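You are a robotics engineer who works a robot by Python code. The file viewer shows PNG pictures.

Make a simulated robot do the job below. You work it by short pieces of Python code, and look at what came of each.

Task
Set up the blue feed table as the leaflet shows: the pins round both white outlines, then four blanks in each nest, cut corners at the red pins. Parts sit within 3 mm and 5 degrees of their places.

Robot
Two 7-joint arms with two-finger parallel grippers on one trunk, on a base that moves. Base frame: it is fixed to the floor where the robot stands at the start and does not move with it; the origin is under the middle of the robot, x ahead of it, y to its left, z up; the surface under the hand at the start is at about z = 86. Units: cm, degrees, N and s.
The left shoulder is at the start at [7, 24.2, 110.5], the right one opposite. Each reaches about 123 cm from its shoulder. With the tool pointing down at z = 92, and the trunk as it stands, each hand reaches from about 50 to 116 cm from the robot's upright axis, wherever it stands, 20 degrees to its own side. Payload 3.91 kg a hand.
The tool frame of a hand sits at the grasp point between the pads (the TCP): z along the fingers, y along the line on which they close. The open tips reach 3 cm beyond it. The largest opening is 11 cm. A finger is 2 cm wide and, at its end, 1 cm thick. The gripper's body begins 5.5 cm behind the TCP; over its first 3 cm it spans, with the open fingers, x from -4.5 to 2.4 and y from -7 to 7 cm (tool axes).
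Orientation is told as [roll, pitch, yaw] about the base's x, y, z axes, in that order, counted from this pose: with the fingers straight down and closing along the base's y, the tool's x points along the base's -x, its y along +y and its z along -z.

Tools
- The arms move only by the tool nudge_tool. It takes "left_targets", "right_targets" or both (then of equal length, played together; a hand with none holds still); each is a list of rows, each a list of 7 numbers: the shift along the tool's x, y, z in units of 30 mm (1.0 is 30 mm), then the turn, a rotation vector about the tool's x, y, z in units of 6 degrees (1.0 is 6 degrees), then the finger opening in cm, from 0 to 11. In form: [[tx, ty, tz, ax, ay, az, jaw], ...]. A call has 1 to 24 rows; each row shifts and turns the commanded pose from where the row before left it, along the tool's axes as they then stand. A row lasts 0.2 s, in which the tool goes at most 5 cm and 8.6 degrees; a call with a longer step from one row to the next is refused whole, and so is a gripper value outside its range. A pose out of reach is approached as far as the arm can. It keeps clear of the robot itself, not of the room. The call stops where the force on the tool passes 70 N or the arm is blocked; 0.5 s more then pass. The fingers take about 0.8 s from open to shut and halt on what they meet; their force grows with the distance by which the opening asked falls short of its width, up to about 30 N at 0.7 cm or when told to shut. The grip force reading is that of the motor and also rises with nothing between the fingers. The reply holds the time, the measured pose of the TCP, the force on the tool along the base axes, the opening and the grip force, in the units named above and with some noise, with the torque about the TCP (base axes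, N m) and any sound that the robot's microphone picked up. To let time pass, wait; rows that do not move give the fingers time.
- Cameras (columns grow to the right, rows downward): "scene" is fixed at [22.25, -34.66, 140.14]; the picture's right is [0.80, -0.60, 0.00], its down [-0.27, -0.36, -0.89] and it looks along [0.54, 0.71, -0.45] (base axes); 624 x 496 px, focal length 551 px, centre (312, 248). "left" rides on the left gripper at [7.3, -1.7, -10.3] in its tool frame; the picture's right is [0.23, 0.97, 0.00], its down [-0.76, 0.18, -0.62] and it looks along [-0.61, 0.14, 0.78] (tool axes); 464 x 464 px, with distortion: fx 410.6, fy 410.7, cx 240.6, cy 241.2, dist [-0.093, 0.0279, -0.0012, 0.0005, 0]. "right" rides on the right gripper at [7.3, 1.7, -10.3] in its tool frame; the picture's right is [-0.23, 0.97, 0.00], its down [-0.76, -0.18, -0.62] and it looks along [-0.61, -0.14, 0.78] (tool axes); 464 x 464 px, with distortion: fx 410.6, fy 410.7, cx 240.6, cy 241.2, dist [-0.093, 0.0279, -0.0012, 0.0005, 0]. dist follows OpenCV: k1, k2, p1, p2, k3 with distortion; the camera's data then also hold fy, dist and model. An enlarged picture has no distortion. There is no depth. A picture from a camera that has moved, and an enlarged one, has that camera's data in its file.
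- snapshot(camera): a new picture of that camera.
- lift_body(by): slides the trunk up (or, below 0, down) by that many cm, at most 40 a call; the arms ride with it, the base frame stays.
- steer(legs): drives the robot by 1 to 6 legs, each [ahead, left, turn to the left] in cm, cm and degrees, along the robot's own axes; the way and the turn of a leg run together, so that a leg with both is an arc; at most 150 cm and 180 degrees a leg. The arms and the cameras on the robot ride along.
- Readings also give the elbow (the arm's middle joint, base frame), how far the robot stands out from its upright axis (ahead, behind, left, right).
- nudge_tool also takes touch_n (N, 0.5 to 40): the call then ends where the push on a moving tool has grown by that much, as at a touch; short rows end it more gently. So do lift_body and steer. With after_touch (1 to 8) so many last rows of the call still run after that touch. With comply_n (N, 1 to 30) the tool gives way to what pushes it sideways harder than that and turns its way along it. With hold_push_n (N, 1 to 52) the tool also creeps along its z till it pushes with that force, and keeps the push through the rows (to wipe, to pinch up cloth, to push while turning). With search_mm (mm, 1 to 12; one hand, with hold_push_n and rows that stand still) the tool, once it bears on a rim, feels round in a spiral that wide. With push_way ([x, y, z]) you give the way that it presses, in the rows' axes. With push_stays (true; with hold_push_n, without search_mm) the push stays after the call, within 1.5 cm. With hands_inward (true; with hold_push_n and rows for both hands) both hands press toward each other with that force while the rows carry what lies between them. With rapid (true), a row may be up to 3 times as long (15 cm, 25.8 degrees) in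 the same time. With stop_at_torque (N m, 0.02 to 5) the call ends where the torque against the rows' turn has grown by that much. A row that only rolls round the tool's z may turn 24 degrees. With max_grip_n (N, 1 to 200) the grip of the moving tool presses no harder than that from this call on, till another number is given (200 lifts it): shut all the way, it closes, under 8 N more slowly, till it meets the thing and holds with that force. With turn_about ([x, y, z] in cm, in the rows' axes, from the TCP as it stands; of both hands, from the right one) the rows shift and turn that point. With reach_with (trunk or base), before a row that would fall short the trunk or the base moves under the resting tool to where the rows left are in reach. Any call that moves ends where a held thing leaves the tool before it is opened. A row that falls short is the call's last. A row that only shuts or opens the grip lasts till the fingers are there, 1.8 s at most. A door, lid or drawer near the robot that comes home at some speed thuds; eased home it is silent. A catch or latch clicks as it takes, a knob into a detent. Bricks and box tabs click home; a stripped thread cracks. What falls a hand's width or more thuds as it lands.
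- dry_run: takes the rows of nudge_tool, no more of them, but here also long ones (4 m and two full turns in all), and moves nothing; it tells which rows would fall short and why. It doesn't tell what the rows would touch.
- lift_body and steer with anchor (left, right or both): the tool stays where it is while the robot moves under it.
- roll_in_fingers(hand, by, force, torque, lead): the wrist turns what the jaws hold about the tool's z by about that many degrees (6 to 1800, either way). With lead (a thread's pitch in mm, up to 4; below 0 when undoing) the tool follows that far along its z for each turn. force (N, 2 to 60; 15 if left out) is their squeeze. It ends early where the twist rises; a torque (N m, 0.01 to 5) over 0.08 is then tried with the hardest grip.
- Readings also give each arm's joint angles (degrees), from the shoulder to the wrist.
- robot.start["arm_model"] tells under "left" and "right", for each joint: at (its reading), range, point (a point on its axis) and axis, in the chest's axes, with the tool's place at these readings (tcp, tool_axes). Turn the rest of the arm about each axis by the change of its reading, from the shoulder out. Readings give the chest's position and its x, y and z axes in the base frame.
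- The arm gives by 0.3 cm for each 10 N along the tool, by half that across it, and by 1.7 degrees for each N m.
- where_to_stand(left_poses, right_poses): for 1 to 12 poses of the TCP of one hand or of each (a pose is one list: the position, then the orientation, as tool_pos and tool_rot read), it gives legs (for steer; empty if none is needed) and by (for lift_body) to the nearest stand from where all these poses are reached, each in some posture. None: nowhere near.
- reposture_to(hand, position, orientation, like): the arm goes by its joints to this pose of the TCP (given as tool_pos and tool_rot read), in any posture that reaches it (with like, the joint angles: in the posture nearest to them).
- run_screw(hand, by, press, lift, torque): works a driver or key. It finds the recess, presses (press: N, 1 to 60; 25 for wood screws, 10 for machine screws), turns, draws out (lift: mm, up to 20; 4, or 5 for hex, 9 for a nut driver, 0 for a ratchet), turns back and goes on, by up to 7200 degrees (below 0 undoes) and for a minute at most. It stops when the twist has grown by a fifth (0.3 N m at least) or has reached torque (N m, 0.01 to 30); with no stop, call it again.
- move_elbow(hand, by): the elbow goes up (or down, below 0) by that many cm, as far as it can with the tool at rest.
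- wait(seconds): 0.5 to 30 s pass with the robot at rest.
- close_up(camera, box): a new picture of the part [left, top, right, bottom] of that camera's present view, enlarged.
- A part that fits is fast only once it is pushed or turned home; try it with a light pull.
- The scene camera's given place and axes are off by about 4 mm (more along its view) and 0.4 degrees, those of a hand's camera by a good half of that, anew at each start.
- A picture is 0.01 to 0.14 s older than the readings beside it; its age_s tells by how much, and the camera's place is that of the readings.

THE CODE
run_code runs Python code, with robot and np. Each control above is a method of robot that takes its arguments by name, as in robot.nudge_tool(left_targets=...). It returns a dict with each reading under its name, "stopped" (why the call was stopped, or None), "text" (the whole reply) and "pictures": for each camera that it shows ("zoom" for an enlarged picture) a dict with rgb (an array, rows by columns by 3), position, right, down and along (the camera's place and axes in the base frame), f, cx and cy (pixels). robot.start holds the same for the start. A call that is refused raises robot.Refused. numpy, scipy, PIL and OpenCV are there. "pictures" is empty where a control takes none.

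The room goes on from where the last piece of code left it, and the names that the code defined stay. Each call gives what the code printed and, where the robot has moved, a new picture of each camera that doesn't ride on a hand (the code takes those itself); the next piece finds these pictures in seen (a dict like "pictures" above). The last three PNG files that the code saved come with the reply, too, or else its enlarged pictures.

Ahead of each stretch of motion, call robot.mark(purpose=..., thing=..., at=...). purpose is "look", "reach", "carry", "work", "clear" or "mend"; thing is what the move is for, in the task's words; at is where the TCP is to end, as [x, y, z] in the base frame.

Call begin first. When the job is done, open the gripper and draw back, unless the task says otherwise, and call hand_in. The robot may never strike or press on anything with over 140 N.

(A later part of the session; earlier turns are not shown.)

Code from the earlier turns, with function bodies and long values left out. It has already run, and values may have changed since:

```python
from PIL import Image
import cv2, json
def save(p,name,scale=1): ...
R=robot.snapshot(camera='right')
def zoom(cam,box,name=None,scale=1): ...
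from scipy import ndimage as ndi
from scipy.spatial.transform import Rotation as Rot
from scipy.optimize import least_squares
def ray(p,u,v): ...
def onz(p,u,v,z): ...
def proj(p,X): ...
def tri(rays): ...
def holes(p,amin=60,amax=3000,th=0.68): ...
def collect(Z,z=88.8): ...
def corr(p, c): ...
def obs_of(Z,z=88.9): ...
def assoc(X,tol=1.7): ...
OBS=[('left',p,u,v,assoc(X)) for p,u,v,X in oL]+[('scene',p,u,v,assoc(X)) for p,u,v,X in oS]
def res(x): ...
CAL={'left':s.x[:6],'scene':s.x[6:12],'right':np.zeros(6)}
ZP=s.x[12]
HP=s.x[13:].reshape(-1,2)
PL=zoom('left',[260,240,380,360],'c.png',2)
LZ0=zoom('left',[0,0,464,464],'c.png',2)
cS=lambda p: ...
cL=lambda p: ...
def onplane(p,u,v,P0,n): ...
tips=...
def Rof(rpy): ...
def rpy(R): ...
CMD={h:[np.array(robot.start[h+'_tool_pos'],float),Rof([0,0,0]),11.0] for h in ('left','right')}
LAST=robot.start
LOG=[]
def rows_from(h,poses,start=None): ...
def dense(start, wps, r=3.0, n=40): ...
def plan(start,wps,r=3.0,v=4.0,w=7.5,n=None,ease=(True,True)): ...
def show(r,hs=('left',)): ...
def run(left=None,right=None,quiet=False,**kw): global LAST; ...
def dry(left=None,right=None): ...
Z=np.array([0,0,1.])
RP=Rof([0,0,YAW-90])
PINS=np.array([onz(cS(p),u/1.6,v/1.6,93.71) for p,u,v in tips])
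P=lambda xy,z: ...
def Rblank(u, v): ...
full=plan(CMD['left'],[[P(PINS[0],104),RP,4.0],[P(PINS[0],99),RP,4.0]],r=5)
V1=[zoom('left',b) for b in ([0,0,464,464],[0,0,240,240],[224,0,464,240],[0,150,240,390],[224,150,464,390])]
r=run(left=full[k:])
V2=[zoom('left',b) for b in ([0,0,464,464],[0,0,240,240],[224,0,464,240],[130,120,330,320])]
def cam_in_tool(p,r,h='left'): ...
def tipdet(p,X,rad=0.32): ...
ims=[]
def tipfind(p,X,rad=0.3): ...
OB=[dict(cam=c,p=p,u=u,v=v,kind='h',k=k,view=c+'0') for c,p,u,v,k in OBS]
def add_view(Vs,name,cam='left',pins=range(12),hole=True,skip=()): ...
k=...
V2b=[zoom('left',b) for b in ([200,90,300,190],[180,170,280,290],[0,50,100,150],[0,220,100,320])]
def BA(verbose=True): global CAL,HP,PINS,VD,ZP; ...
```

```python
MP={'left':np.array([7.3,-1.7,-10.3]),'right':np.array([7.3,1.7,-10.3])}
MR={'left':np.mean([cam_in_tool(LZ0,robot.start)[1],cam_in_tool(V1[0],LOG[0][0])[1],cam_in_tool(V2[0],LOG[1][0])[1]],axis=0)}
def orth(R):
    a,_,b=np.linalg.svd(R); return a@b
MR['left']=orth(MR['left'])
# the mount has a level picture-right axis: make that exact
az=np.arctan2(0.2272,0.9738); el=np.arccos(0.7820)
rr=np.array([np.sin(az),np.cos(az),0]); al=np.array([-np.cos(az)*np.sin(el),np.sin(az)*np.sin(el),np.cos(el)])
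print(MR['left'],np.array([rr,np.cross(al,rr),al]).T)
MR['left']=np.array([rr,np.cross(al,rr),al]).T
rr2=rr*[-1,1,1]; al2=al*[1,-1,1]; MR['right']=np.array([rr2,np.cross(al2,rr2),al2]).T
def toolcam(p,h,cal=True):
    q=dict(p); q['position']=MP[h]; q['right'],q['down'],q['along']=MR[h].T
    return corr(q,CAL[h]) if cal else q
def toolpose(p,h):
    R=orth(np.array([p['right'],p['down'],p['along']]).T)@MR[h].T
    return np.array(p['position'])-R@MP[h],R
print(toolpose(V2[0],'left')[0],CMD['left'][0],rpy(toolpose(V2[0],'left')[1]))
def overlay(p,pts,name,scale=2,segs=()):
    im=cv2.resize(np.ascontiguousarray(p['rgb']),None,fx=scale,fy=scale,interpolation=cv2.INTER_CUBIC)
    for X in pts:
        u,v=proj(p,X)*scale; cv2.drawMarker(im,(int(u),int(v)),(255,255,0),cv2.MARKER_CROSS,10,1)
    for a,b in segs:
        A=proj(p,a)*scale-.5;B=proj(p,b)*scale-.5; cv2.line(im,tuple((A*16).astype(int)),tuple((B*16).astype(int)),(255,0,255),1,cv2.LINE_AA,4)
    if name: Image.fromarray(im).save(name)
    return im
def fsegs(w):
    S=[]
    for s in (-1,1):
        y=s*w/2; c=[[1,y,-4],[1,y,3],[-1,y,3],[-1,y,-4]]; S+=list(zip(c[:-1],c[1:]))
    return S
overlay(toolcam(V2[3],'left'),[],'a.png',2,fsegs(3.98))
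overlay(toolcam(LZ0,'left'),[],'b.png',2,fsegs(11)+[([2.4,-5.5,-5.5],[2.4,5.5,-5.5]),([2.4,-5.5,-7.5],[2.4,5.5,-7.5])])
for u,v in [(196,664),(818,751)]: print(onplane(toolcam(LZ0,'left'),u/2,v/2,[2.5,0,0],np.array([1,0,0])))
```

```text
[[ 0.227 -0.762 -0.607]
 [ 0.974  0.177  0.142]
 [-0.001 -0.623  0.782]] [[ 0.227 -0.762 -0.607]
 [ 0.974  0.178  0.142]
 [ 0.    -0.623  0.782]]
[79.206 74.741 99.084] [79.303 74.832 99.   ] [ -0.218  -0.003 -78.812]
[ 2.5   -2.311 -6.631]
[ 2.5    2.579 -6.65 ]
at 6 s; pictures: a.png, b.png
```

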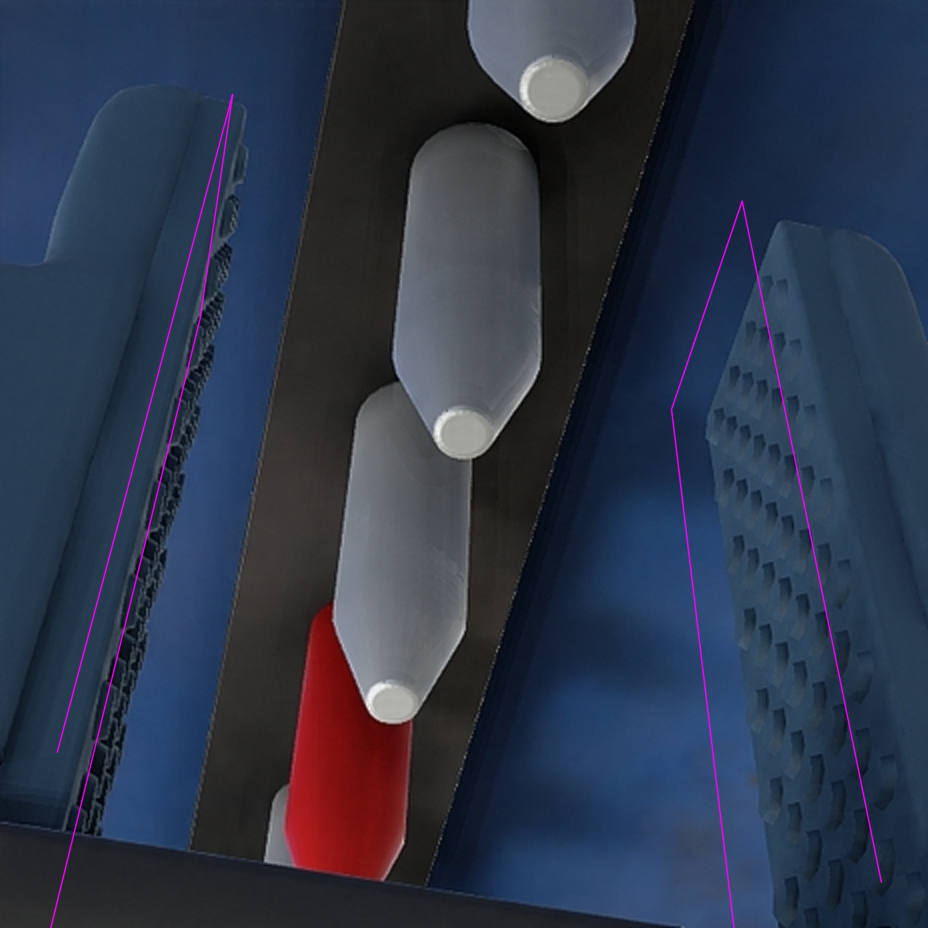

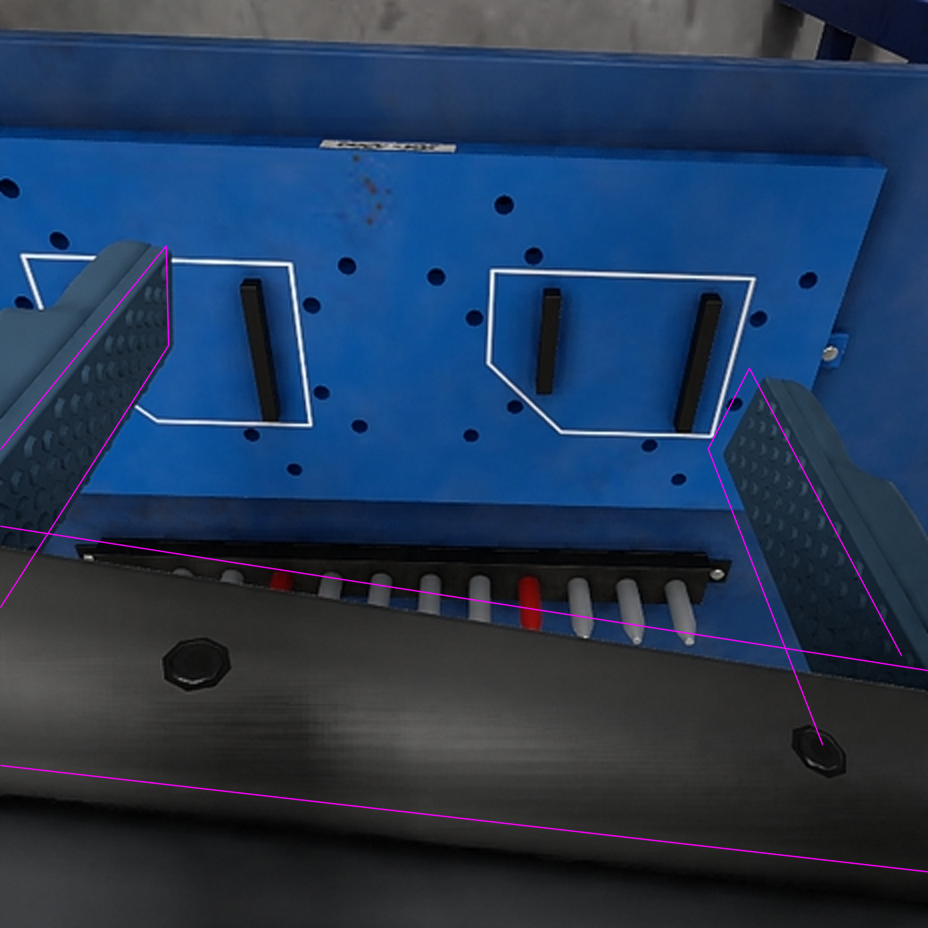

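```python
FEAT=[('left',V2[3],3.98,1,-1,123,52),('left',V2[3],3.98,1,1,389.5,109.5),('left',V2[3],3.98,-1,1,353.5,209),
      ('left',LZ0,11,1,-1,86,125),('left',LZ0,11,-1,-1,86.5,170),('left',LZ0,11,1,1,382.5,189.5),('left',LZ0,11,-1,1,362,227.5)]
SCR=[('left',LZ0,-1,98,332),('left',LZ0,1,409,375.5)]
G=np.array([1,3,0.05,2.5,2.45,-6.5]); EXTRA=[]
def BA(verbose=True):
    global CAL,ZP,HP,PINS,VD,G
    views=sorted({o['view'] for o in OB if o['cam']!='scene'}); nv=len(views)
    groups={}
    for o in OB: groups.setdefault(id(o['p']),[]).append(o)
    def unpack(x): return {'left':x[:6],'scene':x[6:12],'right':x[12:18]},x[18],x[19],x[20:68].reshape(-1,2),x[68:92].reshape(-1,2),x[92:98],x[98:].reshape(-1,6)
    def res(x):
        c,zp,zt,H,T,g_,D=unpack(x); r=[]
        for g in groups.values():
            o=g[0]; cc=c[o['cam']]+(D[views.index(o['view'])] if o['cam']!='scene' else 0)
            X=np.array([[*H[o['k']],zp] if o['kind']=='h' else [*T[o['k']],zt] for o in g])
            r.append(((proj(corr(o['p'],cc),X)-[[o['u'],o['v']] for o in g])/np.array([[o.get('sig',0.5)] for o in g])).ravel())
        for h,p,w,sx,sy,u,v in FEAT:
            r.append((proj(corr(toolcam(p,h,False),c[h]),[sx*g_[0],sy*(w/2+g_[2]),g_[1]])-[u,v])/(p['f']/400))
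        for h,p,sy,u,v in SCR:
            r.append((proj(corr(toolcam(p,h,False),c[h]),[g_[3],sy*g_[4],g_[5]])-[u,v])/1.5)
        r.append((g_-[0.97,2.97,0.05,2.5,2.45,-6.5])/[.04,.05,.08,.1,.5,.15])
        for f in EXTRA: r.append(f(c,zp,zt,H,T))
        r+=[x[:3]/0.2,x[3:6]/np.radians(0.2),x[6:9]/np.array([.3,.3,.5]),x[9:12]/np.radians(.3),x[12:15]/0.2,x[15:18]/np.radians(0.2),(D[:,:3]/0.02).ravel(),(D[:,3:]/np.radians(0.05)).ravel()]
        return np.concatenate(r)
    x0=np.r_[CAL['left'],CAL['scene'],CAL['right'],ZP,PINS[0,2],HP.ravel(),PINS[:,:2].ravel(),G,np.concatenate([VD.get(v,np.zeros(6)) for v in views])]
    s=least_squares(res,x0,loss='soft_l1',x_scale='jac',max_nfev=30)
    CAL,ZP,zt,HP,T,G,D=unpack(s.x); PINS=np.c_[T,np.full(12,zt)]; VD=dict(zip(views,D))
    sd=np.sqrt(np.diag(np.linalg.inv(s.jac.T@s.jac)))
    if verbose:
        for c in CAL: print(c,CAL[c][:3],np.degrees(CAL[c][3:]))
        print('ZP',ZP,'ztip',zt,'G',G,'rms',np.std(s.fun),'max',np.abs(s.fun).max(),'sd',sd[:3],sd[18:22])
        for v in VD: print(v,VD[v][:3],np.degrees(VD[v][3:]))
    return s
h=holes(V2b[2],amax=20000); print(h)
OB.append(dict(cam='left',p=V2b[2],u=h[0][0],v=h[0][1],kind='h',k=18,view='v2',sig=1.0))
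s=BA(); print(PINS,HP)
overlay(toolcam(V2[3],'left'),[],'a.png',2,fsegs(3.98))
```

```text
[(np.float64(172.40541825095056), np.float64(165.46989860583017), np.float64(104.76679753584948), np.float64(76.72647348636369))]
left [ 0.16  -0.109  0.154] [-0.054  0.107 -0.079]
scene [ 0.92  -0.418  0.104] [-0.205  0.16  -0.335]
right [-0. -0. -0.] [ 0.  0. -0.]
ZP 88.26313988529617 ztip 93.5585542727234 G [ 0.948  2.961  0.093  2.319  2.53  -6.455] rms 0.49273275559690327 max 3.067873538792873 sd [0.026 0.042 0.099] [0.086 0.089 0.075 0.053]
left0 [ 0.     0.002 -0.017] [-0.026  0.003  0.023]
v1 [ 0.025 -0.016  0.027] [0.061 0.152 0.009]
v2 [-0.01   0.014 -0.001] [-0.026 -0.023 -0.016]
[[79.517 75.252 93.559]
 [80.263 71.526 93.559]
 [80.984 67.754 93.559]
 [81.746 64.021 93.559]
 [82.506 60.337 93.559]
 [83.255 56.609 93.559]
 [84.001 52.895 93.559]
 [84.753 49.159 93.559]
 [85.487 45.413 93.559]
 [86.276 41.751 93.559]
 [87.012 38.013 93.559]
 [87.787 34.319 93.559]] [[61.4   31.458]
 [59.171 47.183]
 [65.866 29.065]
 [62.07  45.472]
 [67.956 46.655]
 [69.966 49.352]
 [72.282 42.509]
 [74.536 45.509]
 [53.808 54.987]
 [56.196 57.303]
 [58.665 52.226]
 [60.669 54.927]
 [66.157 58.846]
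 [69.014 56.607]
 [53.971 73.013]
 [56.863 71.306]
 [62.732 72.506]
 [67.065 68.361]
 [69.318 71.37 ]
 [64.761 75.192]
 [71.363 32.999]
 [63.863 26.372]
 [59.    29.134]
 [74.218 30.75 ]]
at 6 s; pictures: a.png
```

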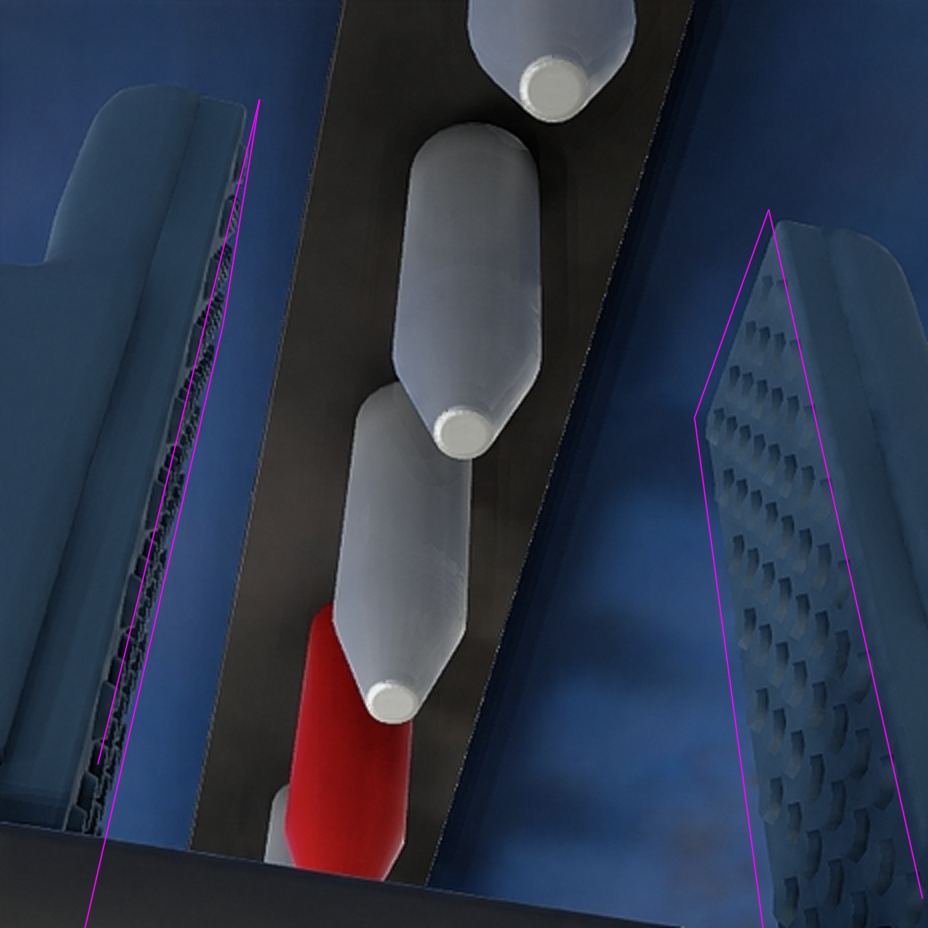

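```python
def actual(h):
    return toolpose(robot.snapshot(camera=h)['pictures'][h],h)
def sync(h,verbose=True):
    p,R=actual(h)
    if verbose: print('sync',h,'actual-cmd',p-CMD[h][0],np.degrees(Rot.from_matrix(R@CMD[h][1].T).as_rotvec()))
    CMD[h]=[p,R,CMD[h][2]]
print('right',actual('right')[0],toolpose(R['pictures']['right'],'right')[0])
d=PINS[-1]-PINS[0]; YAW=np.degrees(np.arctan2(d[0],-d[1])); print(YAW)
U=np.array([np.sin(np.radians(YAW)),-np.cos(np.radians(YAW)),0]); V=np.array([np.cos(np.radians(YAW)),np.sin(np.radians(YAW)),0])
RP=Rof([0,0,YAW-90]); ZG=92.9
sync('left')
r=run(left=plan(CMD['left'],[[P(PINS[0],97),RP,3.2],[P(PINS[0],ZG),RP,3.0]],r=1.5,v=2.5))
p,Rr=actual('left'); print(p-CMD['left'][0],rpy(Rr))
W=zoom('left',[130,150,330,350]); overlay(cL(W),[PINS[0],PINS[1]],'a.png',2)
zoom('scene',[190,150,294,233],'b.png',1.5)
```

```text
right [ 76.915  11.476 119.546] [ 76.905  11.488 119.562]
11.421623758289053
sync left actual-cmd [-0.097 -0.091  0.084] [-0.045  0.213  0.038]
left t 7.2 pos [79.48, 75.3, 92.96] rot [0.2, -0.3, -78.9] err [-0.037  0.048  0.06 ] F [0.0, -0.9, 0.2] M [-0.03, -0.04, 0.0] w 3.05 gf 0.2 q [-49.0, 118.9, 28.4, 74.4, 115.4, -72.2, -79.8] stop: None
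[-0.185 -0.022 -0.079] [  0.102  -0.373 -78.924]
at 7 s; pictures: scene, a.png, b.png
```

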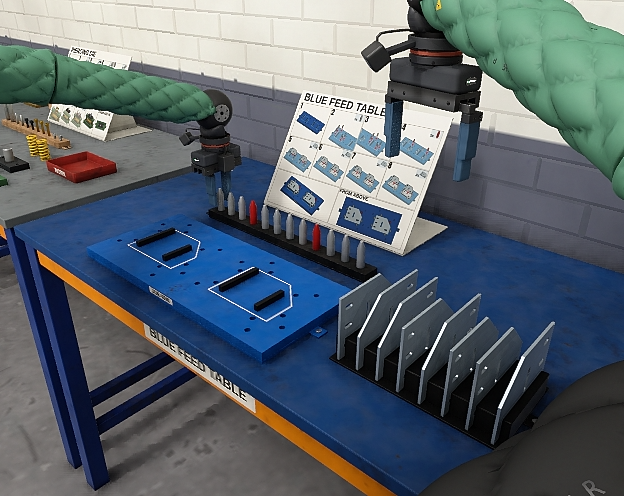

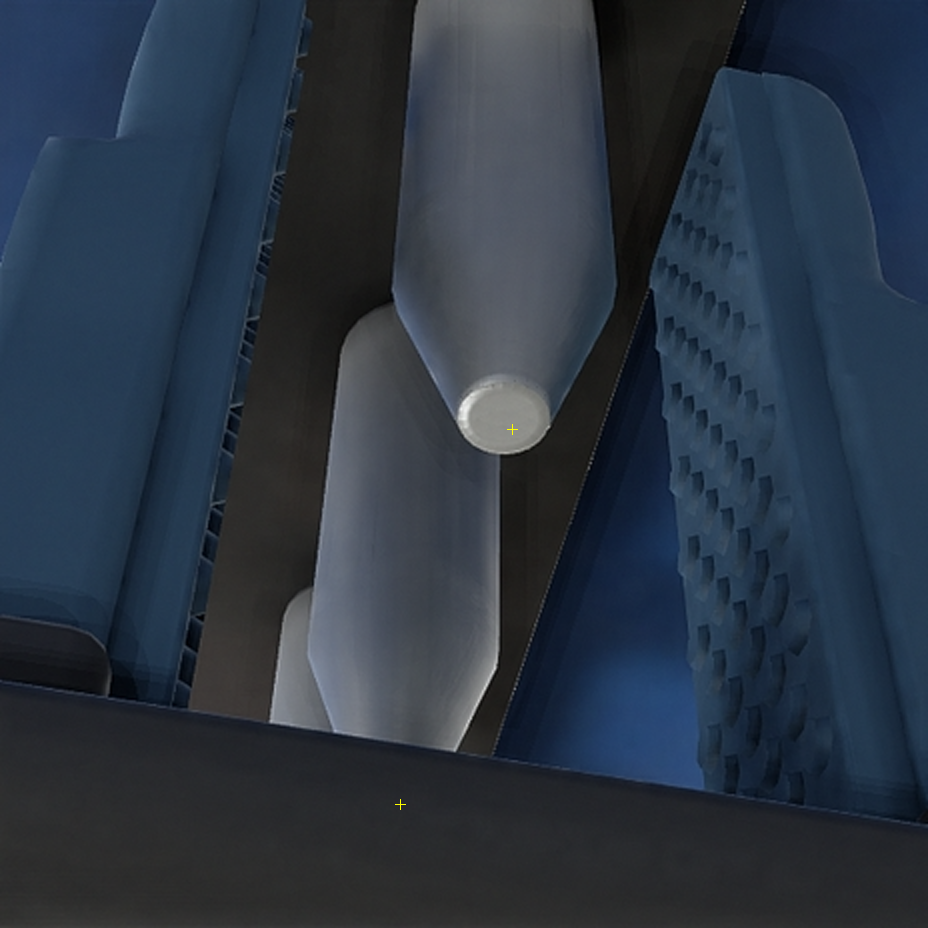

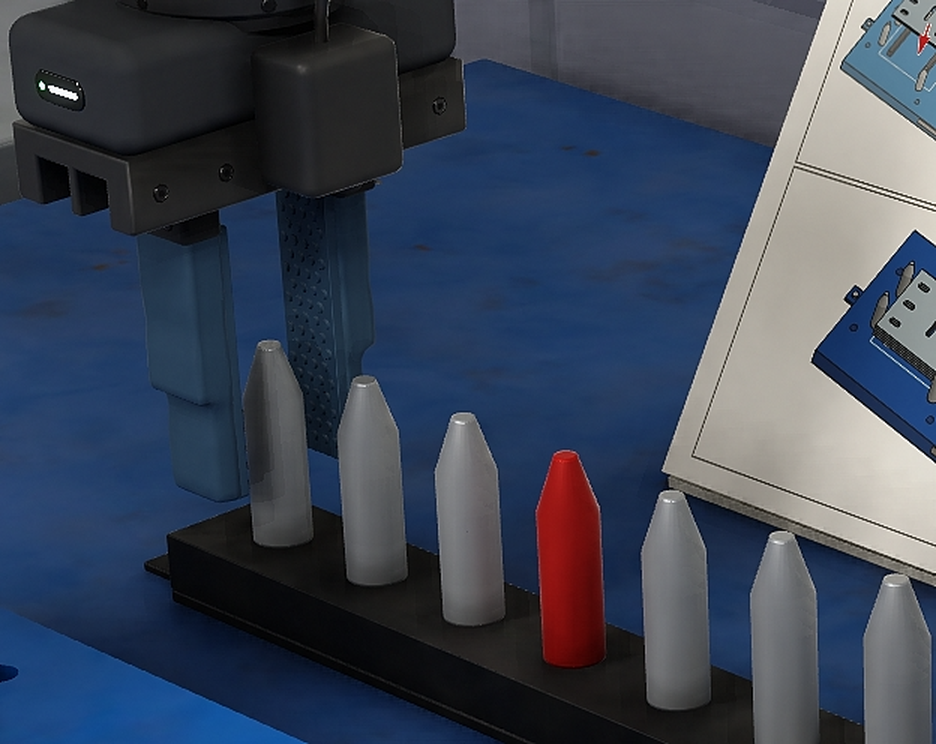

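```python
t=tipfind(cL(W),PINS[0]); print(t)
for z in (-0.6,-0.7,-0.8): print(onplane(toolcam(W,'left'),t[0],t[1],[0,0,z],Z))
print(cam_in_tool(W,r))
add_view([W],'v3',pins=[0],hole=False)
V3b=[zoom('left',b) for b in ([0,0,150,150],[0,100,150,250])]
for p in V3b: print(holes(p,amax=20000))
s=BA(); print(PINS[0])
```

```text
(np.float64(250.76569275110953), np.float64(209.16704713564252), array([0.227, 0.282]))
[-0.055  0.122 -0.6  ]
[ 0.022  0.105 -0.7  ]
[ 0.1    0.087 -0.8  ]
(array([  7.275,  -1.839, -10.155]), array([[ 0.227, -0.761, -0.608],
       [ 0.974,  0.178,  0.14 ],
       [ 0.002, -0.624,  0.781]]))
v3 [('p', 0)]
[]
[]
left [ 0.156 -0.094  0.134] [-0.002  0.135 -0.119]
scene [ 0.953 -0.414  0.142] [-0.204  0.117 -0.34 ]
right [-0. -0.  0.] [ 0. -0. -0.]
ZP 88.27055614472111 ztip 93.55664932155979 G [ 0.948  2.965  0.1    2.319  2.532 -6.471] rms 0.5177820735932284 max 3.175008783355188 sd [0.026 0.042 0.1  ] [0.084 0.088 0.079 0.055]
left0 [ 0.     0.001 -0.019] [-0.028  0.004  0.042]
v1 [ 0.019 -0.023  0.03 ] [0.087 0.119 0.002]
v2 [-0.049 -0.004 -0.002] [ 0.002 -0.046 -0.026]
v3 [0.018 0.031 0.   ] [-0.024  0.019 -0.   ]
[79.46  75.266 93.557]
at 7 s; pictures: 065_zoom.png, 066_zoom.png
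```

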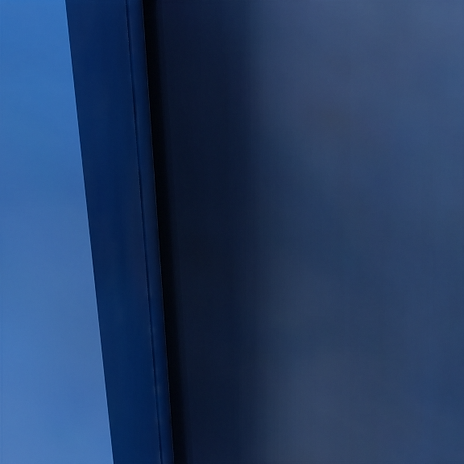

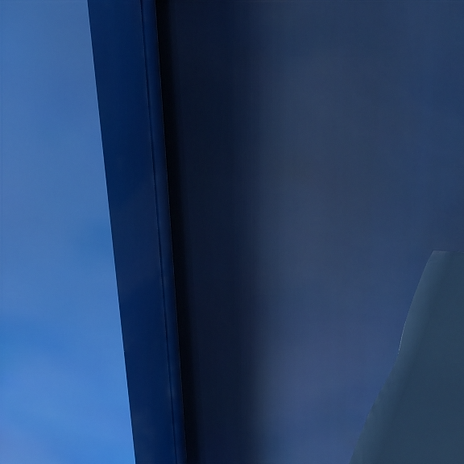

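```python
q=CMD['left'][0]+RP@np.array([0,0.1,0])
r=run(left=[[q,RP,2.4],[q,RP,0.0]])
W=zoom('left',[130,100,330,300]); overlay(cL(W),[PINS[0]],'a.png',2)
t=tipfind(cL(W),PINS[0]); print(t, onplane(toolcam(W,'left'),t[0],t[1],[0,0,-0.7],Z))
p,Rr=actual('left'); print(p,rpy(Rr))
```

```text
left t 7.9 pos [79.64, 75.31, 92.92] rot [0.1, -0.3, -78.4] err [0.025 0.038 0.02 ] F [-0.7, 0.0, -0.4] M [0.0, -0.02, 0.02] w 1.47 gf 30.0 q [-49.2, 119.1, 28.4, 74.0, 115.7, -72.3, -79.5] stop: None
(np.float64(240.64746863917853), np.float64(326.6688919176415), array([0.219, 0.286])) [-0.019 -0.017 -0.7  ]
[79.458 75.242 92.937] [  0.03   -0.361 -78.343]
at 8 s; pictures: scene, a.png
```

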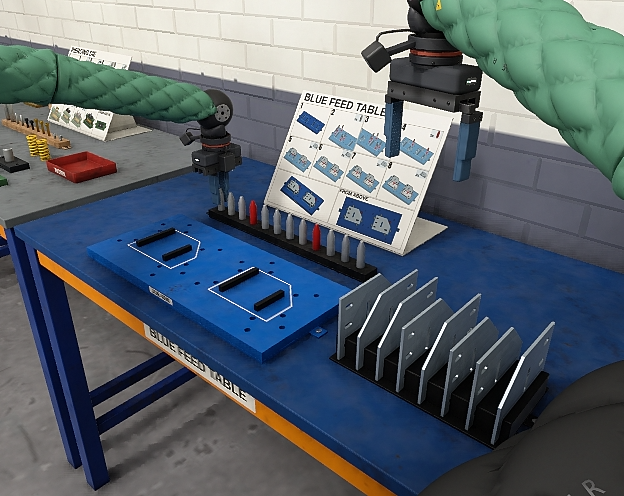

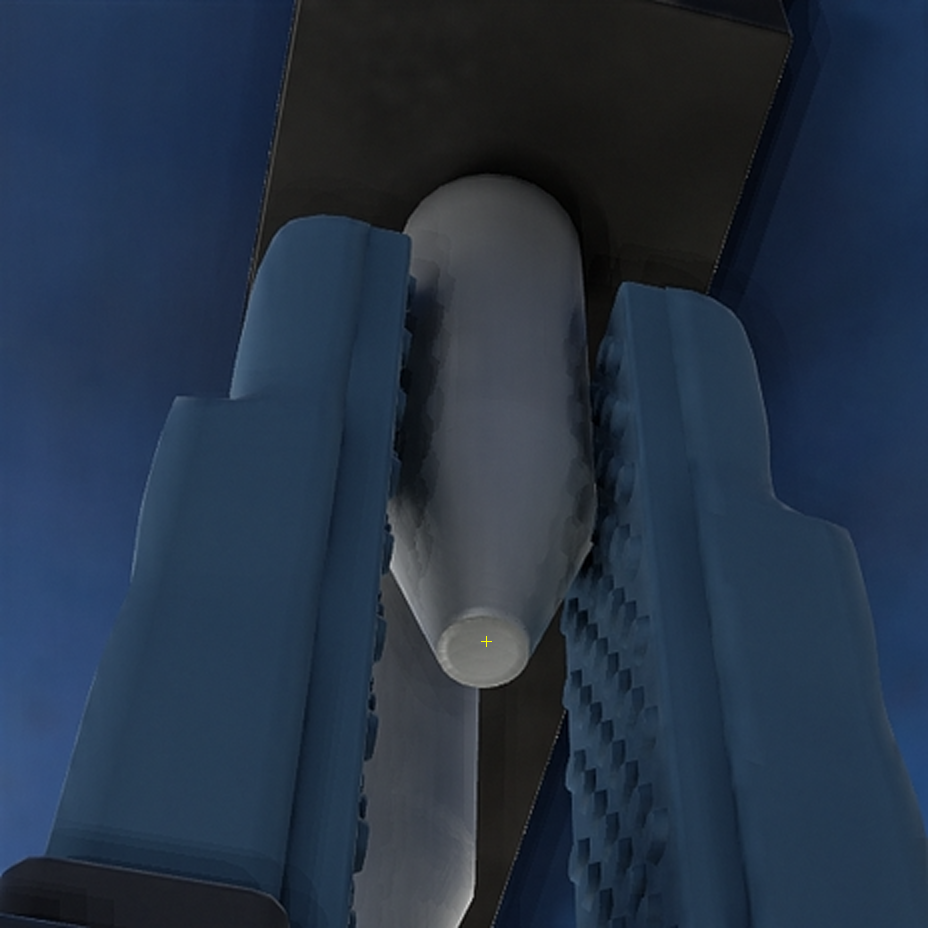

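```python
add_view([W],'v4',pins=[0],hole=False)
sync('left')
k=9
robot.mark(purpose='carry',thing='grey pin',at=[*map(float,P(HP[k],ZG+0.2))])
p0=CMD['left'][0]
path=plan(CMD['left'],[[p0+[0,0,1.0],RP,0],[p0+[0,0,2.2],RP,0]],r=0.3,v=1.5,ease=(True,False))
path+=plan(path[-1],[[P(p0,98.5),RP,0],[P(HP[k],99),RP,0],[P(HP[k],97),RP,0]],r=[3.2,4],ease=(False,True))
print(len(path),np.array([x[0] for x in path]))
r=run(left=path)
p,Rr=actual('left'); print(p-CMD['left'][0],rpy(Rr))
W=zoom('left',[150,60,330,240]); overlay(cL(W),[P(HP[k],ZP)],'a.png',2)
W0=zoom('left',[0,0,464,464]); overlay(cL(W0),[P(h,ZP) for h in HP],'c.png',2)
uv=proj(cS(robot.start['pictures']['scene']),P(HP[k],92)); SW=zoom('scene',[int(uv[0])-52,int(uv[1])-41,int(uv[0])+52,int(uv[1])+42],'b.png',1.6)
```

```text
v4 [('p', 0)]
sync left actual-cmd [-0.157 -0.03   0.037] [-0.348 -0.101  0.236]
13 [[79.458 75.242 93.276]
 [79.458 75.242 94.009]
 [79.458 75.242 95.137]
 [78.265 74.323 98.21 ]
 [75.417 72.132 98.587]
 [72.533 69.912 98.649]
 [69.648 67.692 98.71 ]
 [66.763 65.473 98.772]
 [63.879 63.253 98.834]
 [60.994 61.033 98.896]
 [58.111 58.814 98.871]
 [56.407 57.502 98.017]
 [56.153 57.307 97.   ]]
left t 11.5 pos [56.11, 57.53, 96.87] rot [0.2, 0.3, -78.8] err [-0.043  0.223 -0.13 ] F [0.6, 1.0, -1.4] M [0.03, 0.02, 0.01] w 1.46 gf 30.6 q [-8.4, 88.3, 16.7, 120.2, 91.9, -97.7, -48.9] stop: None
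[-0.122  0.074 -0.253] [  0.095   0.283 -78.812]
at 12 s; pictures: scene, a.png, c.png, b.png
```

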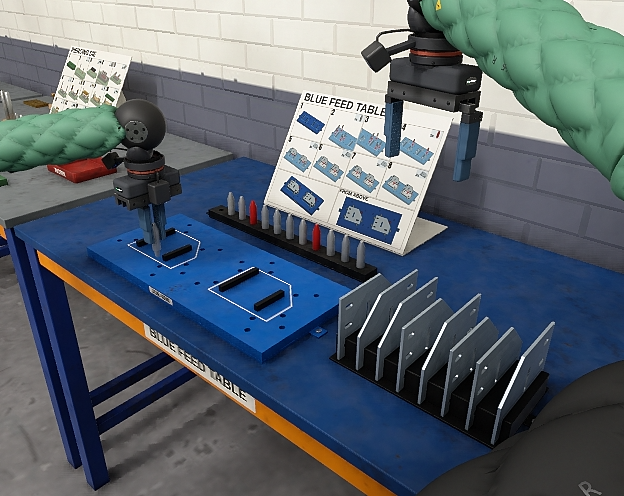

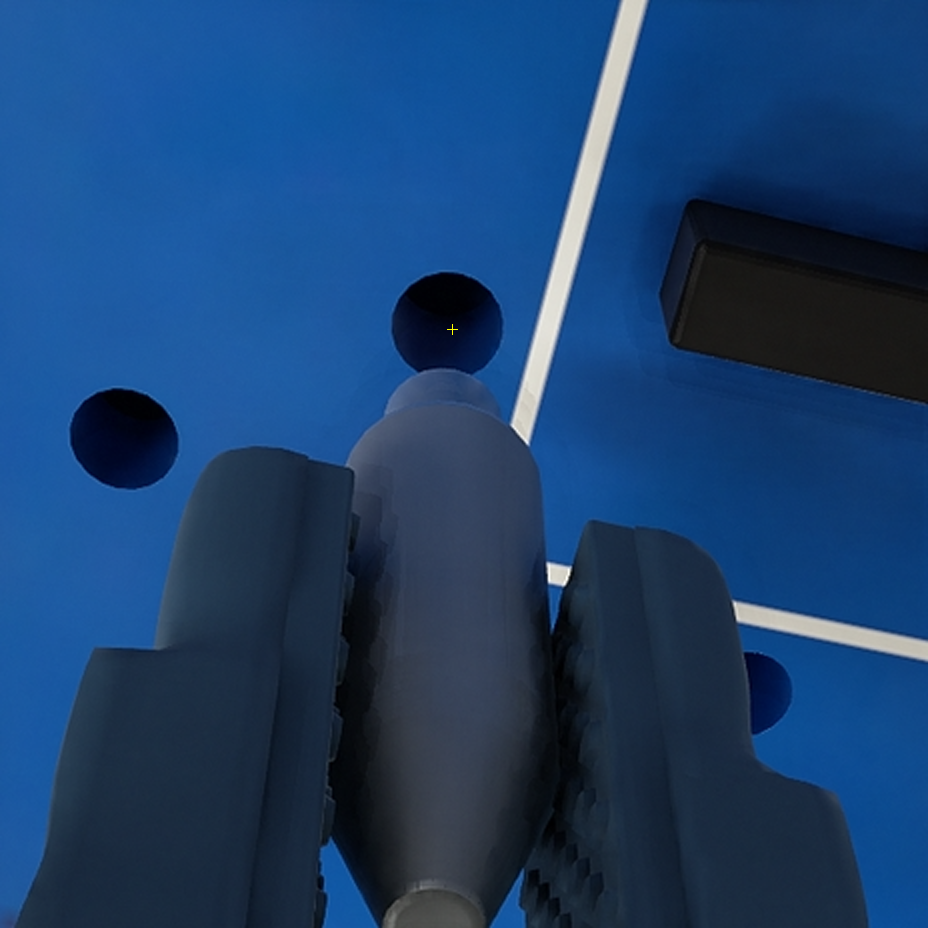

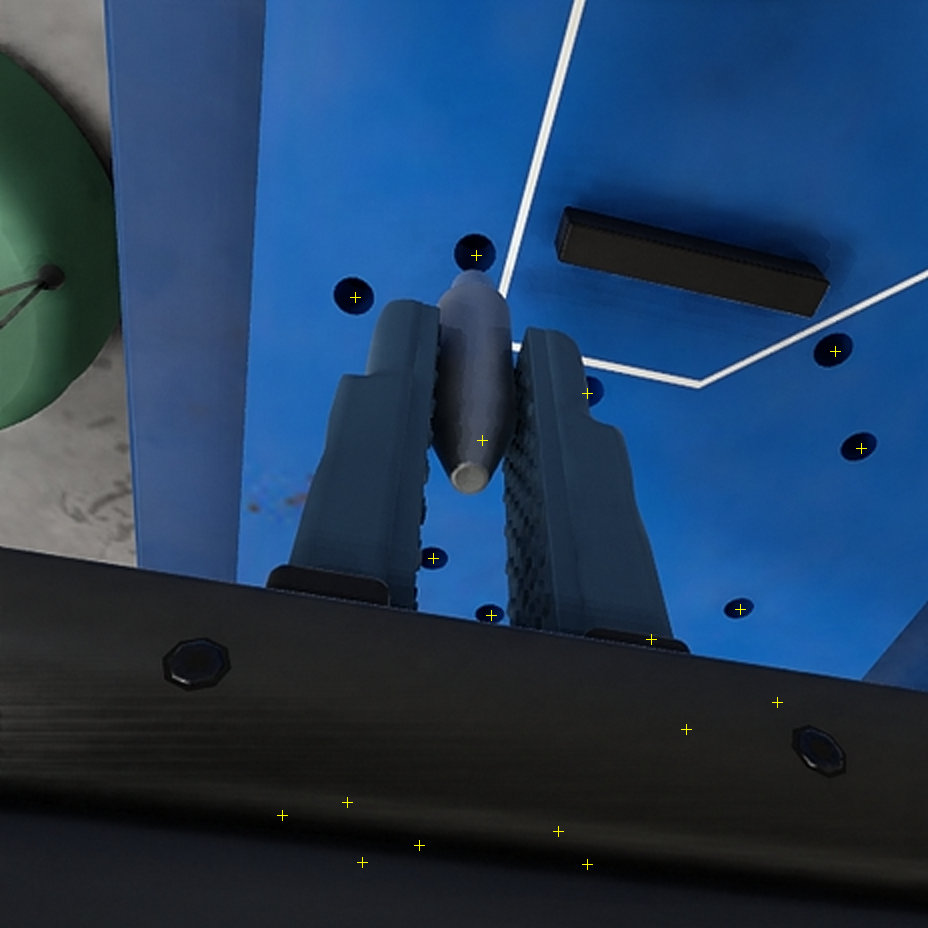

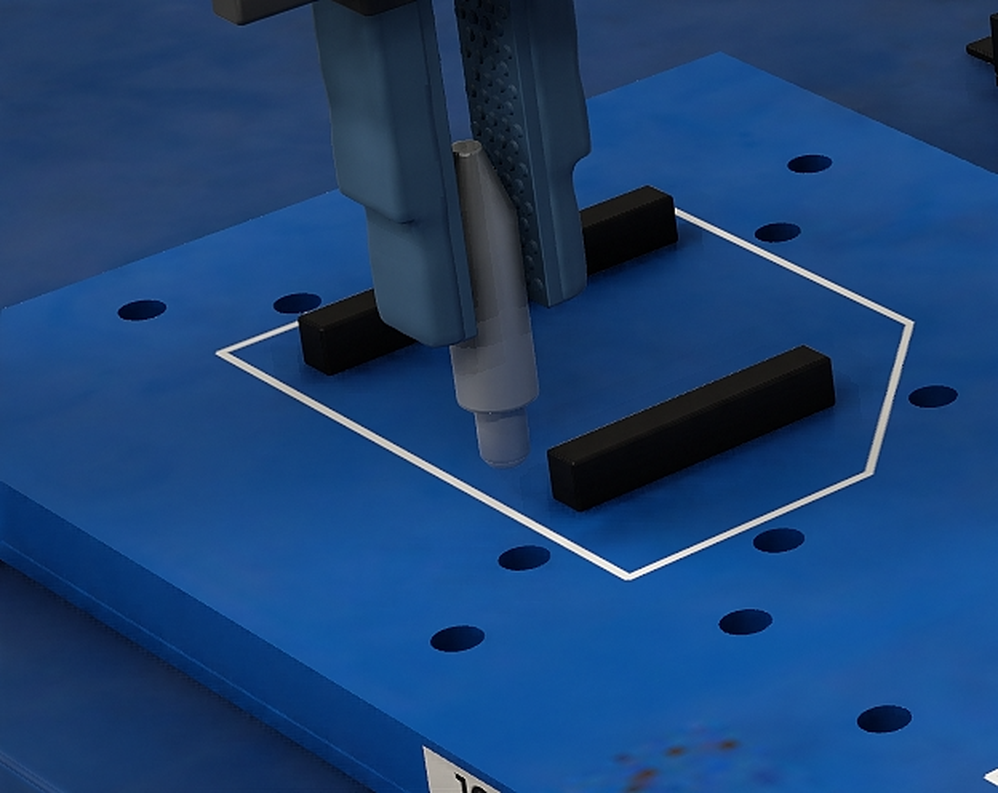

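```python
_holes=holes
def holes(p,amin=60,amax=30000,th=0.68): return _holes(p,amin,amax,th)
def holefit(p,X,rad=0.52,show=False):
    # fit the rim of a hole on the plate plane; robust to part of it being hidden. p is a corrected camera.
    im=p['rgb'].astype(np.float32); f=im[...,2]-0.0*im[...,0]
    c=np.array(X,float)
    for it,wd in enumerate((0.3,0.12)):
        an=np.linspace(0,2*np.pi,72,endpoint=False); rs=np.linspace(rad-wd,rad+wd,61); pts=[]
        for a in an:
            d=np.array([np.cos(a),np.sin(a),0]); uv=proj(p,c+rs[:,None]*d)-.5
            if uv.min()<1 or uv[:,0].max()>im.shape[1]-2 or uv[:,1].max()>im.shape[0]-2: continue
            g=ndi.map_coordinates(f,[uv[:,1],uv[:,0]],order=1); rch=ndi.map_coordinates(im[...,0],[uv[:,1],uv[:,0]],order=1)
            lo,hi=np.median(g[:8]),np.median(g[-8:])
            if hi-lo<0.25*hi or np.median(rch[-8:])>0.42*hi or hi<70 or np.median(rch[:8])>40: continue
            gg=np.gradient(ndi.gaussian_filter1d(g,1.5)); i=int(gg.argmax())
            if i<3 or i>57: continue
            w=np.clip(gg[i-3:i+4],0,None); pts.append(c+d*(rs[i-3:i+4]@w/w.sum()))
        if len(pts)<25: return None
        pts=np.array(pts)[:,:2]
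        s=least_squares(lambda x:np.linalg.norm(pts-x[:2],axis=1)-x[2],[*c[:2],rad],loss='cauchy',f_scale=0.012)
        c[:2]=s.x[:2]
    inl=(np.abs(s.fun)<0.025).sum()
    return c,s.x[2],inl
def add_holes(ps,name,cam='left',skip=()):
    got={}
    for p in ps:
        q=corr(p,CAL[cam])
        for k,h in enumerate(HP):
            if k in got or k in skip: continue
            X=P(h,ZP)
            if (X-q['position'])@q['along']<1: continue
            uv=proj(q,X)
            if not(8<uv[0]<p['rgb'].shape[1]-8 and 8<uv[1]<p['rgb'].shape[0]-8): continue
            f=holefit(q,X)
            if f and f[2]>=45 and 0.48<f[1]<0.57:
                uv=proj(q,f[0]); OB.append(dict(cam=cam,p=p,u=uv[0],v=uv[1],kind='h',k=k,view=name)); got[k]=(f[0]-X)[:2].round(3).tolist()+[round(f[1],3),int(f[2])]
    print(name,got)
add_holes([W,W0],'v5'); s=BA()
print(holefit(cL(W),P(HP[9],ZP)),HP[9], holefit(cS(SW),P(HP[9],ZP)))
t=tipfind(toolcam(W0,'left'),np.array([0,0,-0.7])); print(t)
tp,tR=toolpose(W,'left')
X,e=tri([ray(cS(SW),467/1.6,148/1.6),ray(cL(W0),469/2,478/2)]); print('tip',X,e,tR.T@(X-tp))
B=onplane(cS(SW),503/1.6,453/1.6,tp,tR[:,1]); print('spigot end',B,tR.T@(B-tp))
def ring(c,Rm,rad,n=24):
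    a=np.linspace(0,2*np.pi,n+1); q=[c+rad*(Rm[:,0]*np.cos(t)+Rm[:,1]*np.sin(t)) for t in a]; return list(zip(q[:-1],q[1:]))
def pinsegs(tp,tR,x,y,z0):
    S=[]
    for z,rad in [(0,.28),(1.6,.8),(5.5,.8),(6.8,.49)]: S+=ring(tp+tR@np.array([x,y,z0+z]),tR,rad)
    return S
overlay(cL(W),[],'a.png',2,pinsegs(tp,tR,0,0,-0.7)); overlay(cS(SW),[],'b.png',2,pinsegs(tp,tR,0,0,-0.7))
print(LAST['left_elbow'])
```

```text
v5 {8: [-0.047, 0.005, np.float64(0.518), 72], 9: [-0.057, 0.001, np.float64(0.518), 59], 1: [-0.04, 0.003, np.float64(0.505), 49], 3: [-0.056, 0.015, np.float64(0.503), 48], 5: [-0.092, 0.006, np.float64(0.51), 61], 12: [-0.092, 0.003, np.float64(0.511), 66], 13: [-0.106, 0.0, np.float64(0.508), 61]}
left [ 0.154 -0.09   0.103] [ 0.005  0.144 -0.052]
scene [ 0.805 -0.384  0.127] [-0.192  0.174 -0.31 ]
right [-0. -0.  0.] [-0. -0.  0.]
ZP 88.28692506494832 ztip 93.57714459519681 G [ 0.953  2.966  0.107  2.313  2.543 -6.482] rms 0.5450743832555239 max 3.6469431655183016 sd [0.025 0.04  0.079] [0.077 0.081 0.053 0.049]
left0 [ 0.002 -0.001 -0.022] [-0.012 -0.001  0.046]
v1 [ 0.014 -0.025  0.035] [ 0.092  0.069 -0.006]
v2 [-0.073  0.008  0.002] [-0.019 -0.05  -0.022]
v3 [0.003 0.045 0.   ] [-0.027  0.004 -0.   ]
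v4 [ 0.011 -0.052  0.   ] [0.028 0.013 0.   ]
v5 [ 0.006  0.008 -0.005] [-0.014  0.019  0.011]
(array([56.097, 57.324, 88.287]), np.float64(0.5177741629966904), np.int64(59)) [56.116 57.319] (array([56.13 , 57.318, 88.287]), np.float64(0.5153122718041316), np.int64(64))
(np.float64(234.12626811594203), np.float64(238.9514492753623), array([0.211, 0.253]))
tip [56.063 57.352 97.418] [np.float64(0.051978819012668584), np.float64(0.05197881901268433)] [-0.032  0.027 -0.672]
spigot end [56.028 57.449 90.686] [ 0.037 -0.     6.062]
[10.25, 78.19, 109.61]
at 12 s; pictures: a.png, b.png
```

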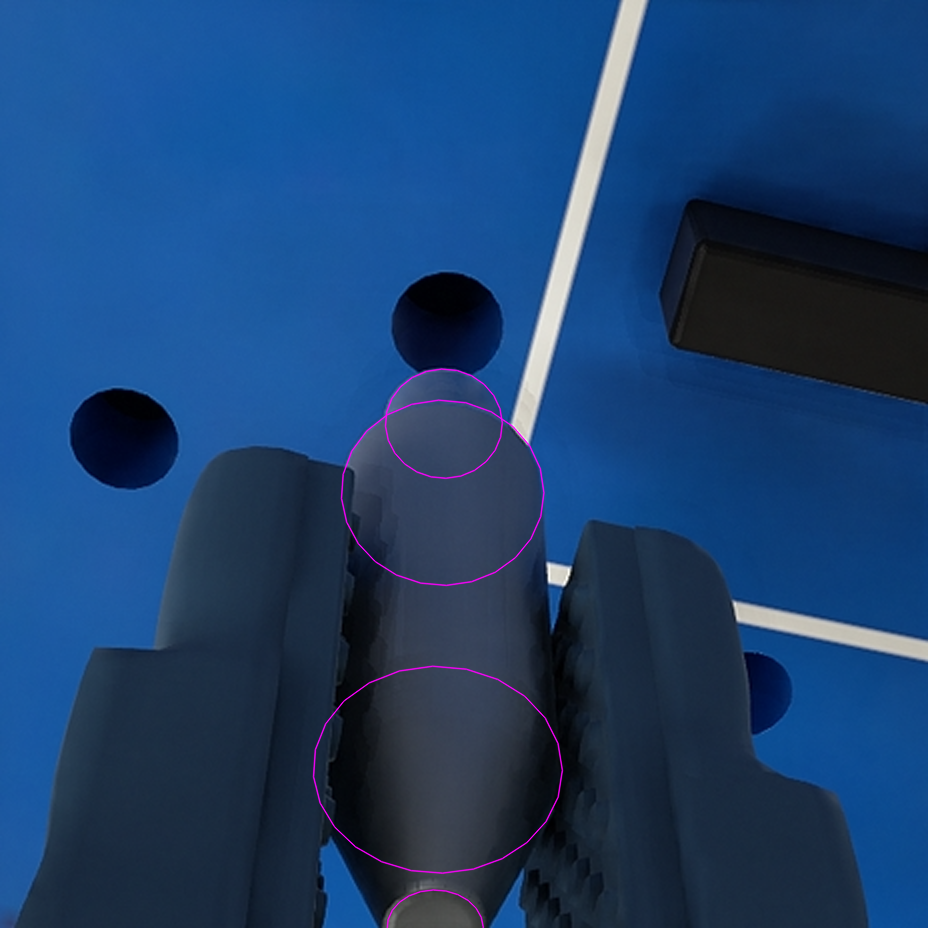

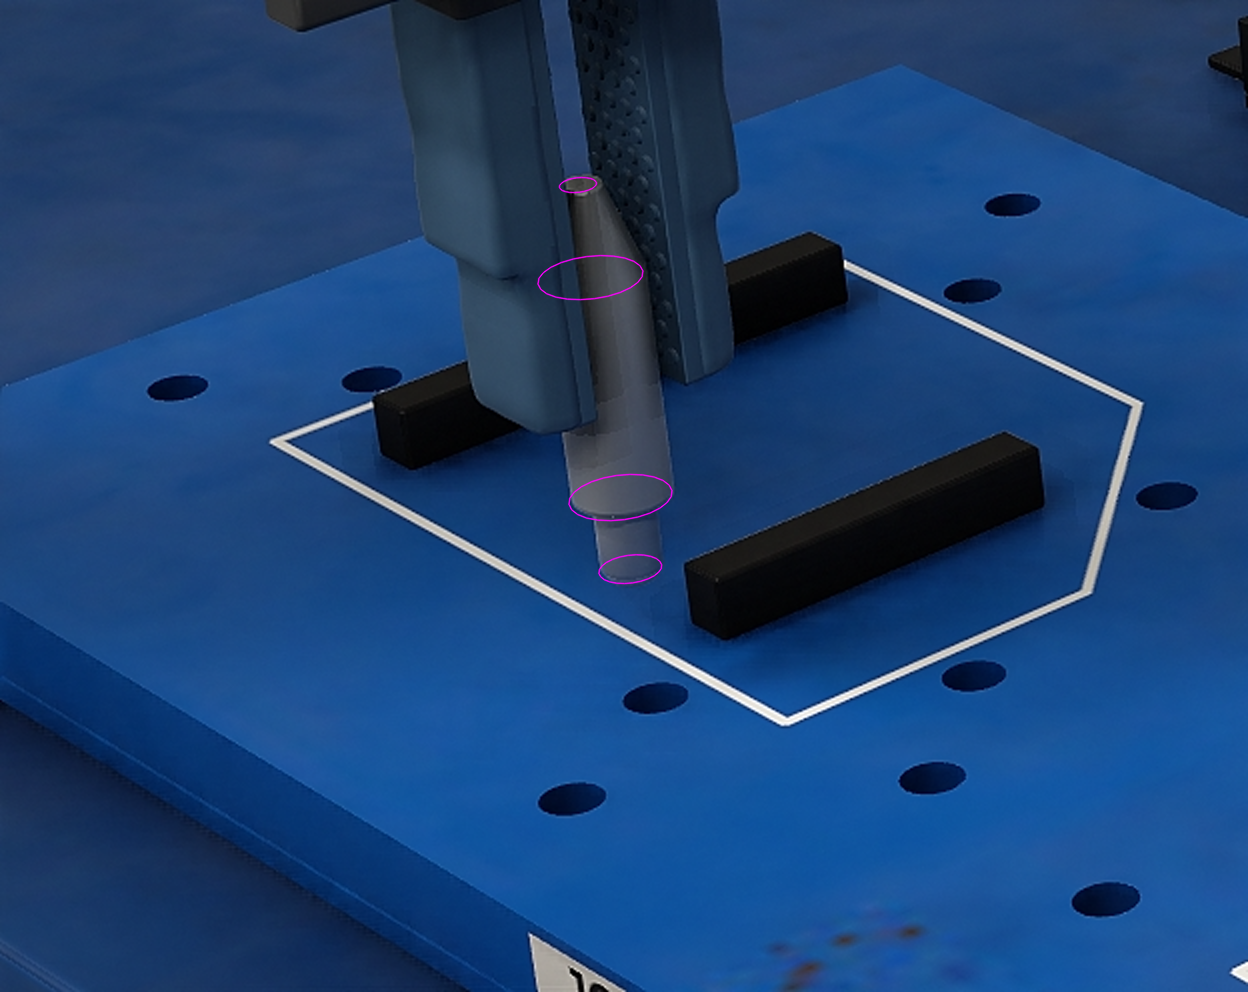

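```python
def locate(h='left',boxes=([0,0,464,464],[120,60,360,300]),skip=(),verbose=True):
    ps=[zoom(h,b) for b in boxes][::-1]; ob={}
    for p in ps:
        q=corr(p,CAL[h])
        for k,hh in enumerate(HP):
            if k in ob or k in skip or k in FILLED: continue
            X=P(hh,ZP)
            if (X-q['position'])@q['along']<1: continue
            uv=proj(q,X)
            if not(8<uv[0]<456 and 8<uv[1]<456): continue
            f=holefit(q,X)
            if f and f[2]>=36 and 0.49<f[1]<0.55: ob[k]=(p,proj(q,f[0]),X,f[2])
    def res(d):
        r=[d[:3]/0.06,d[3:]/np.radians(0.08)]
        for p,uv,X,n in ob.values():
            q=corr(p,CAL[h]+d); r.append((proj(q,X)-uv)/p['f']*((X-q['position'])@q['along'])/0.015)
        return np.concatenate(r)
    s=least_squares(res,np.zeros(6),loss='soft_l1',x_scale=[1,1,1,.02,.02,.02])
    q=corr(ps[0],CAL[h]+s.x); t=toolcam(ps[0],h)
    Rw=np.array([q['right'],q['down'],q['along']]).T@np.array([t['right'],t['down'],t['along']])
    pw=q['position']-Rw@t['position']
    if verbose: print('locate',list(ob),'shift',pw-toolpose(ps[0],h)[0],'rms',np.std(s.fun).round(2))
    return pw,Rw,ps
FILLED=set()
pw,Rw,ps=locate(); sp=pw+Rw@np.array([0,0,6.1]); print('spigot',sp,'hole',HP[9],rpy(Rw))
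CMD['left']=[pw,Rw,0]
tgt=P(HP[9],ZP+0.3+6.1)
r=run(left=plan(CMD['left'],[[tgt,RP,0]],v=1.5))
pw,Rw,ps=locate(); sp=pw+Rw@np.array([0,0,6.1]); print('spigot',sp,'off',sp[:2]-HP[9],rpy(Rw))
SW=zoom('scene',[int(uv[0])-52,int(uv[1])-41,int(uv[0])+52,int(uv[1])+42])
overlay(cS(SW),[],'b.png',2,pinsegs(pw,Rw,0,0,-0.7)[-24:]); save(ps[0],'a.png',2)
```

```text
locate [1, 8, 9, 3, 5, 12, 13] shift [0.012 0.003 0.03 ] rms 0.34
spigot [56.048 57.421 90.677] hole [56.116 57.319] [  0.116   0.316 -78.822]
left t 12.6 pos [56.25, 57.39, 94.6] rot [0.1, 0.3, -78.8] err [ 0.134  0.071 -0.087] F [0.5, -0.7, -0.5] M [-0.01, 0.0, 0.03] w 1.46 gf 29.7 q [-9.4, 88.1, 15.3, 120.3, 90.6, -95.9, -48.9] stop: None
locate [8, 5, 12, 13] shift [-0.032  0.034 -0.045] rms 0.33
spigot [56.159 57.339 88.573] off [0.043 0.02 ] [  0.118   0.411 -78.803]
at 13 s; pictures: scene, b.png, a.png
```

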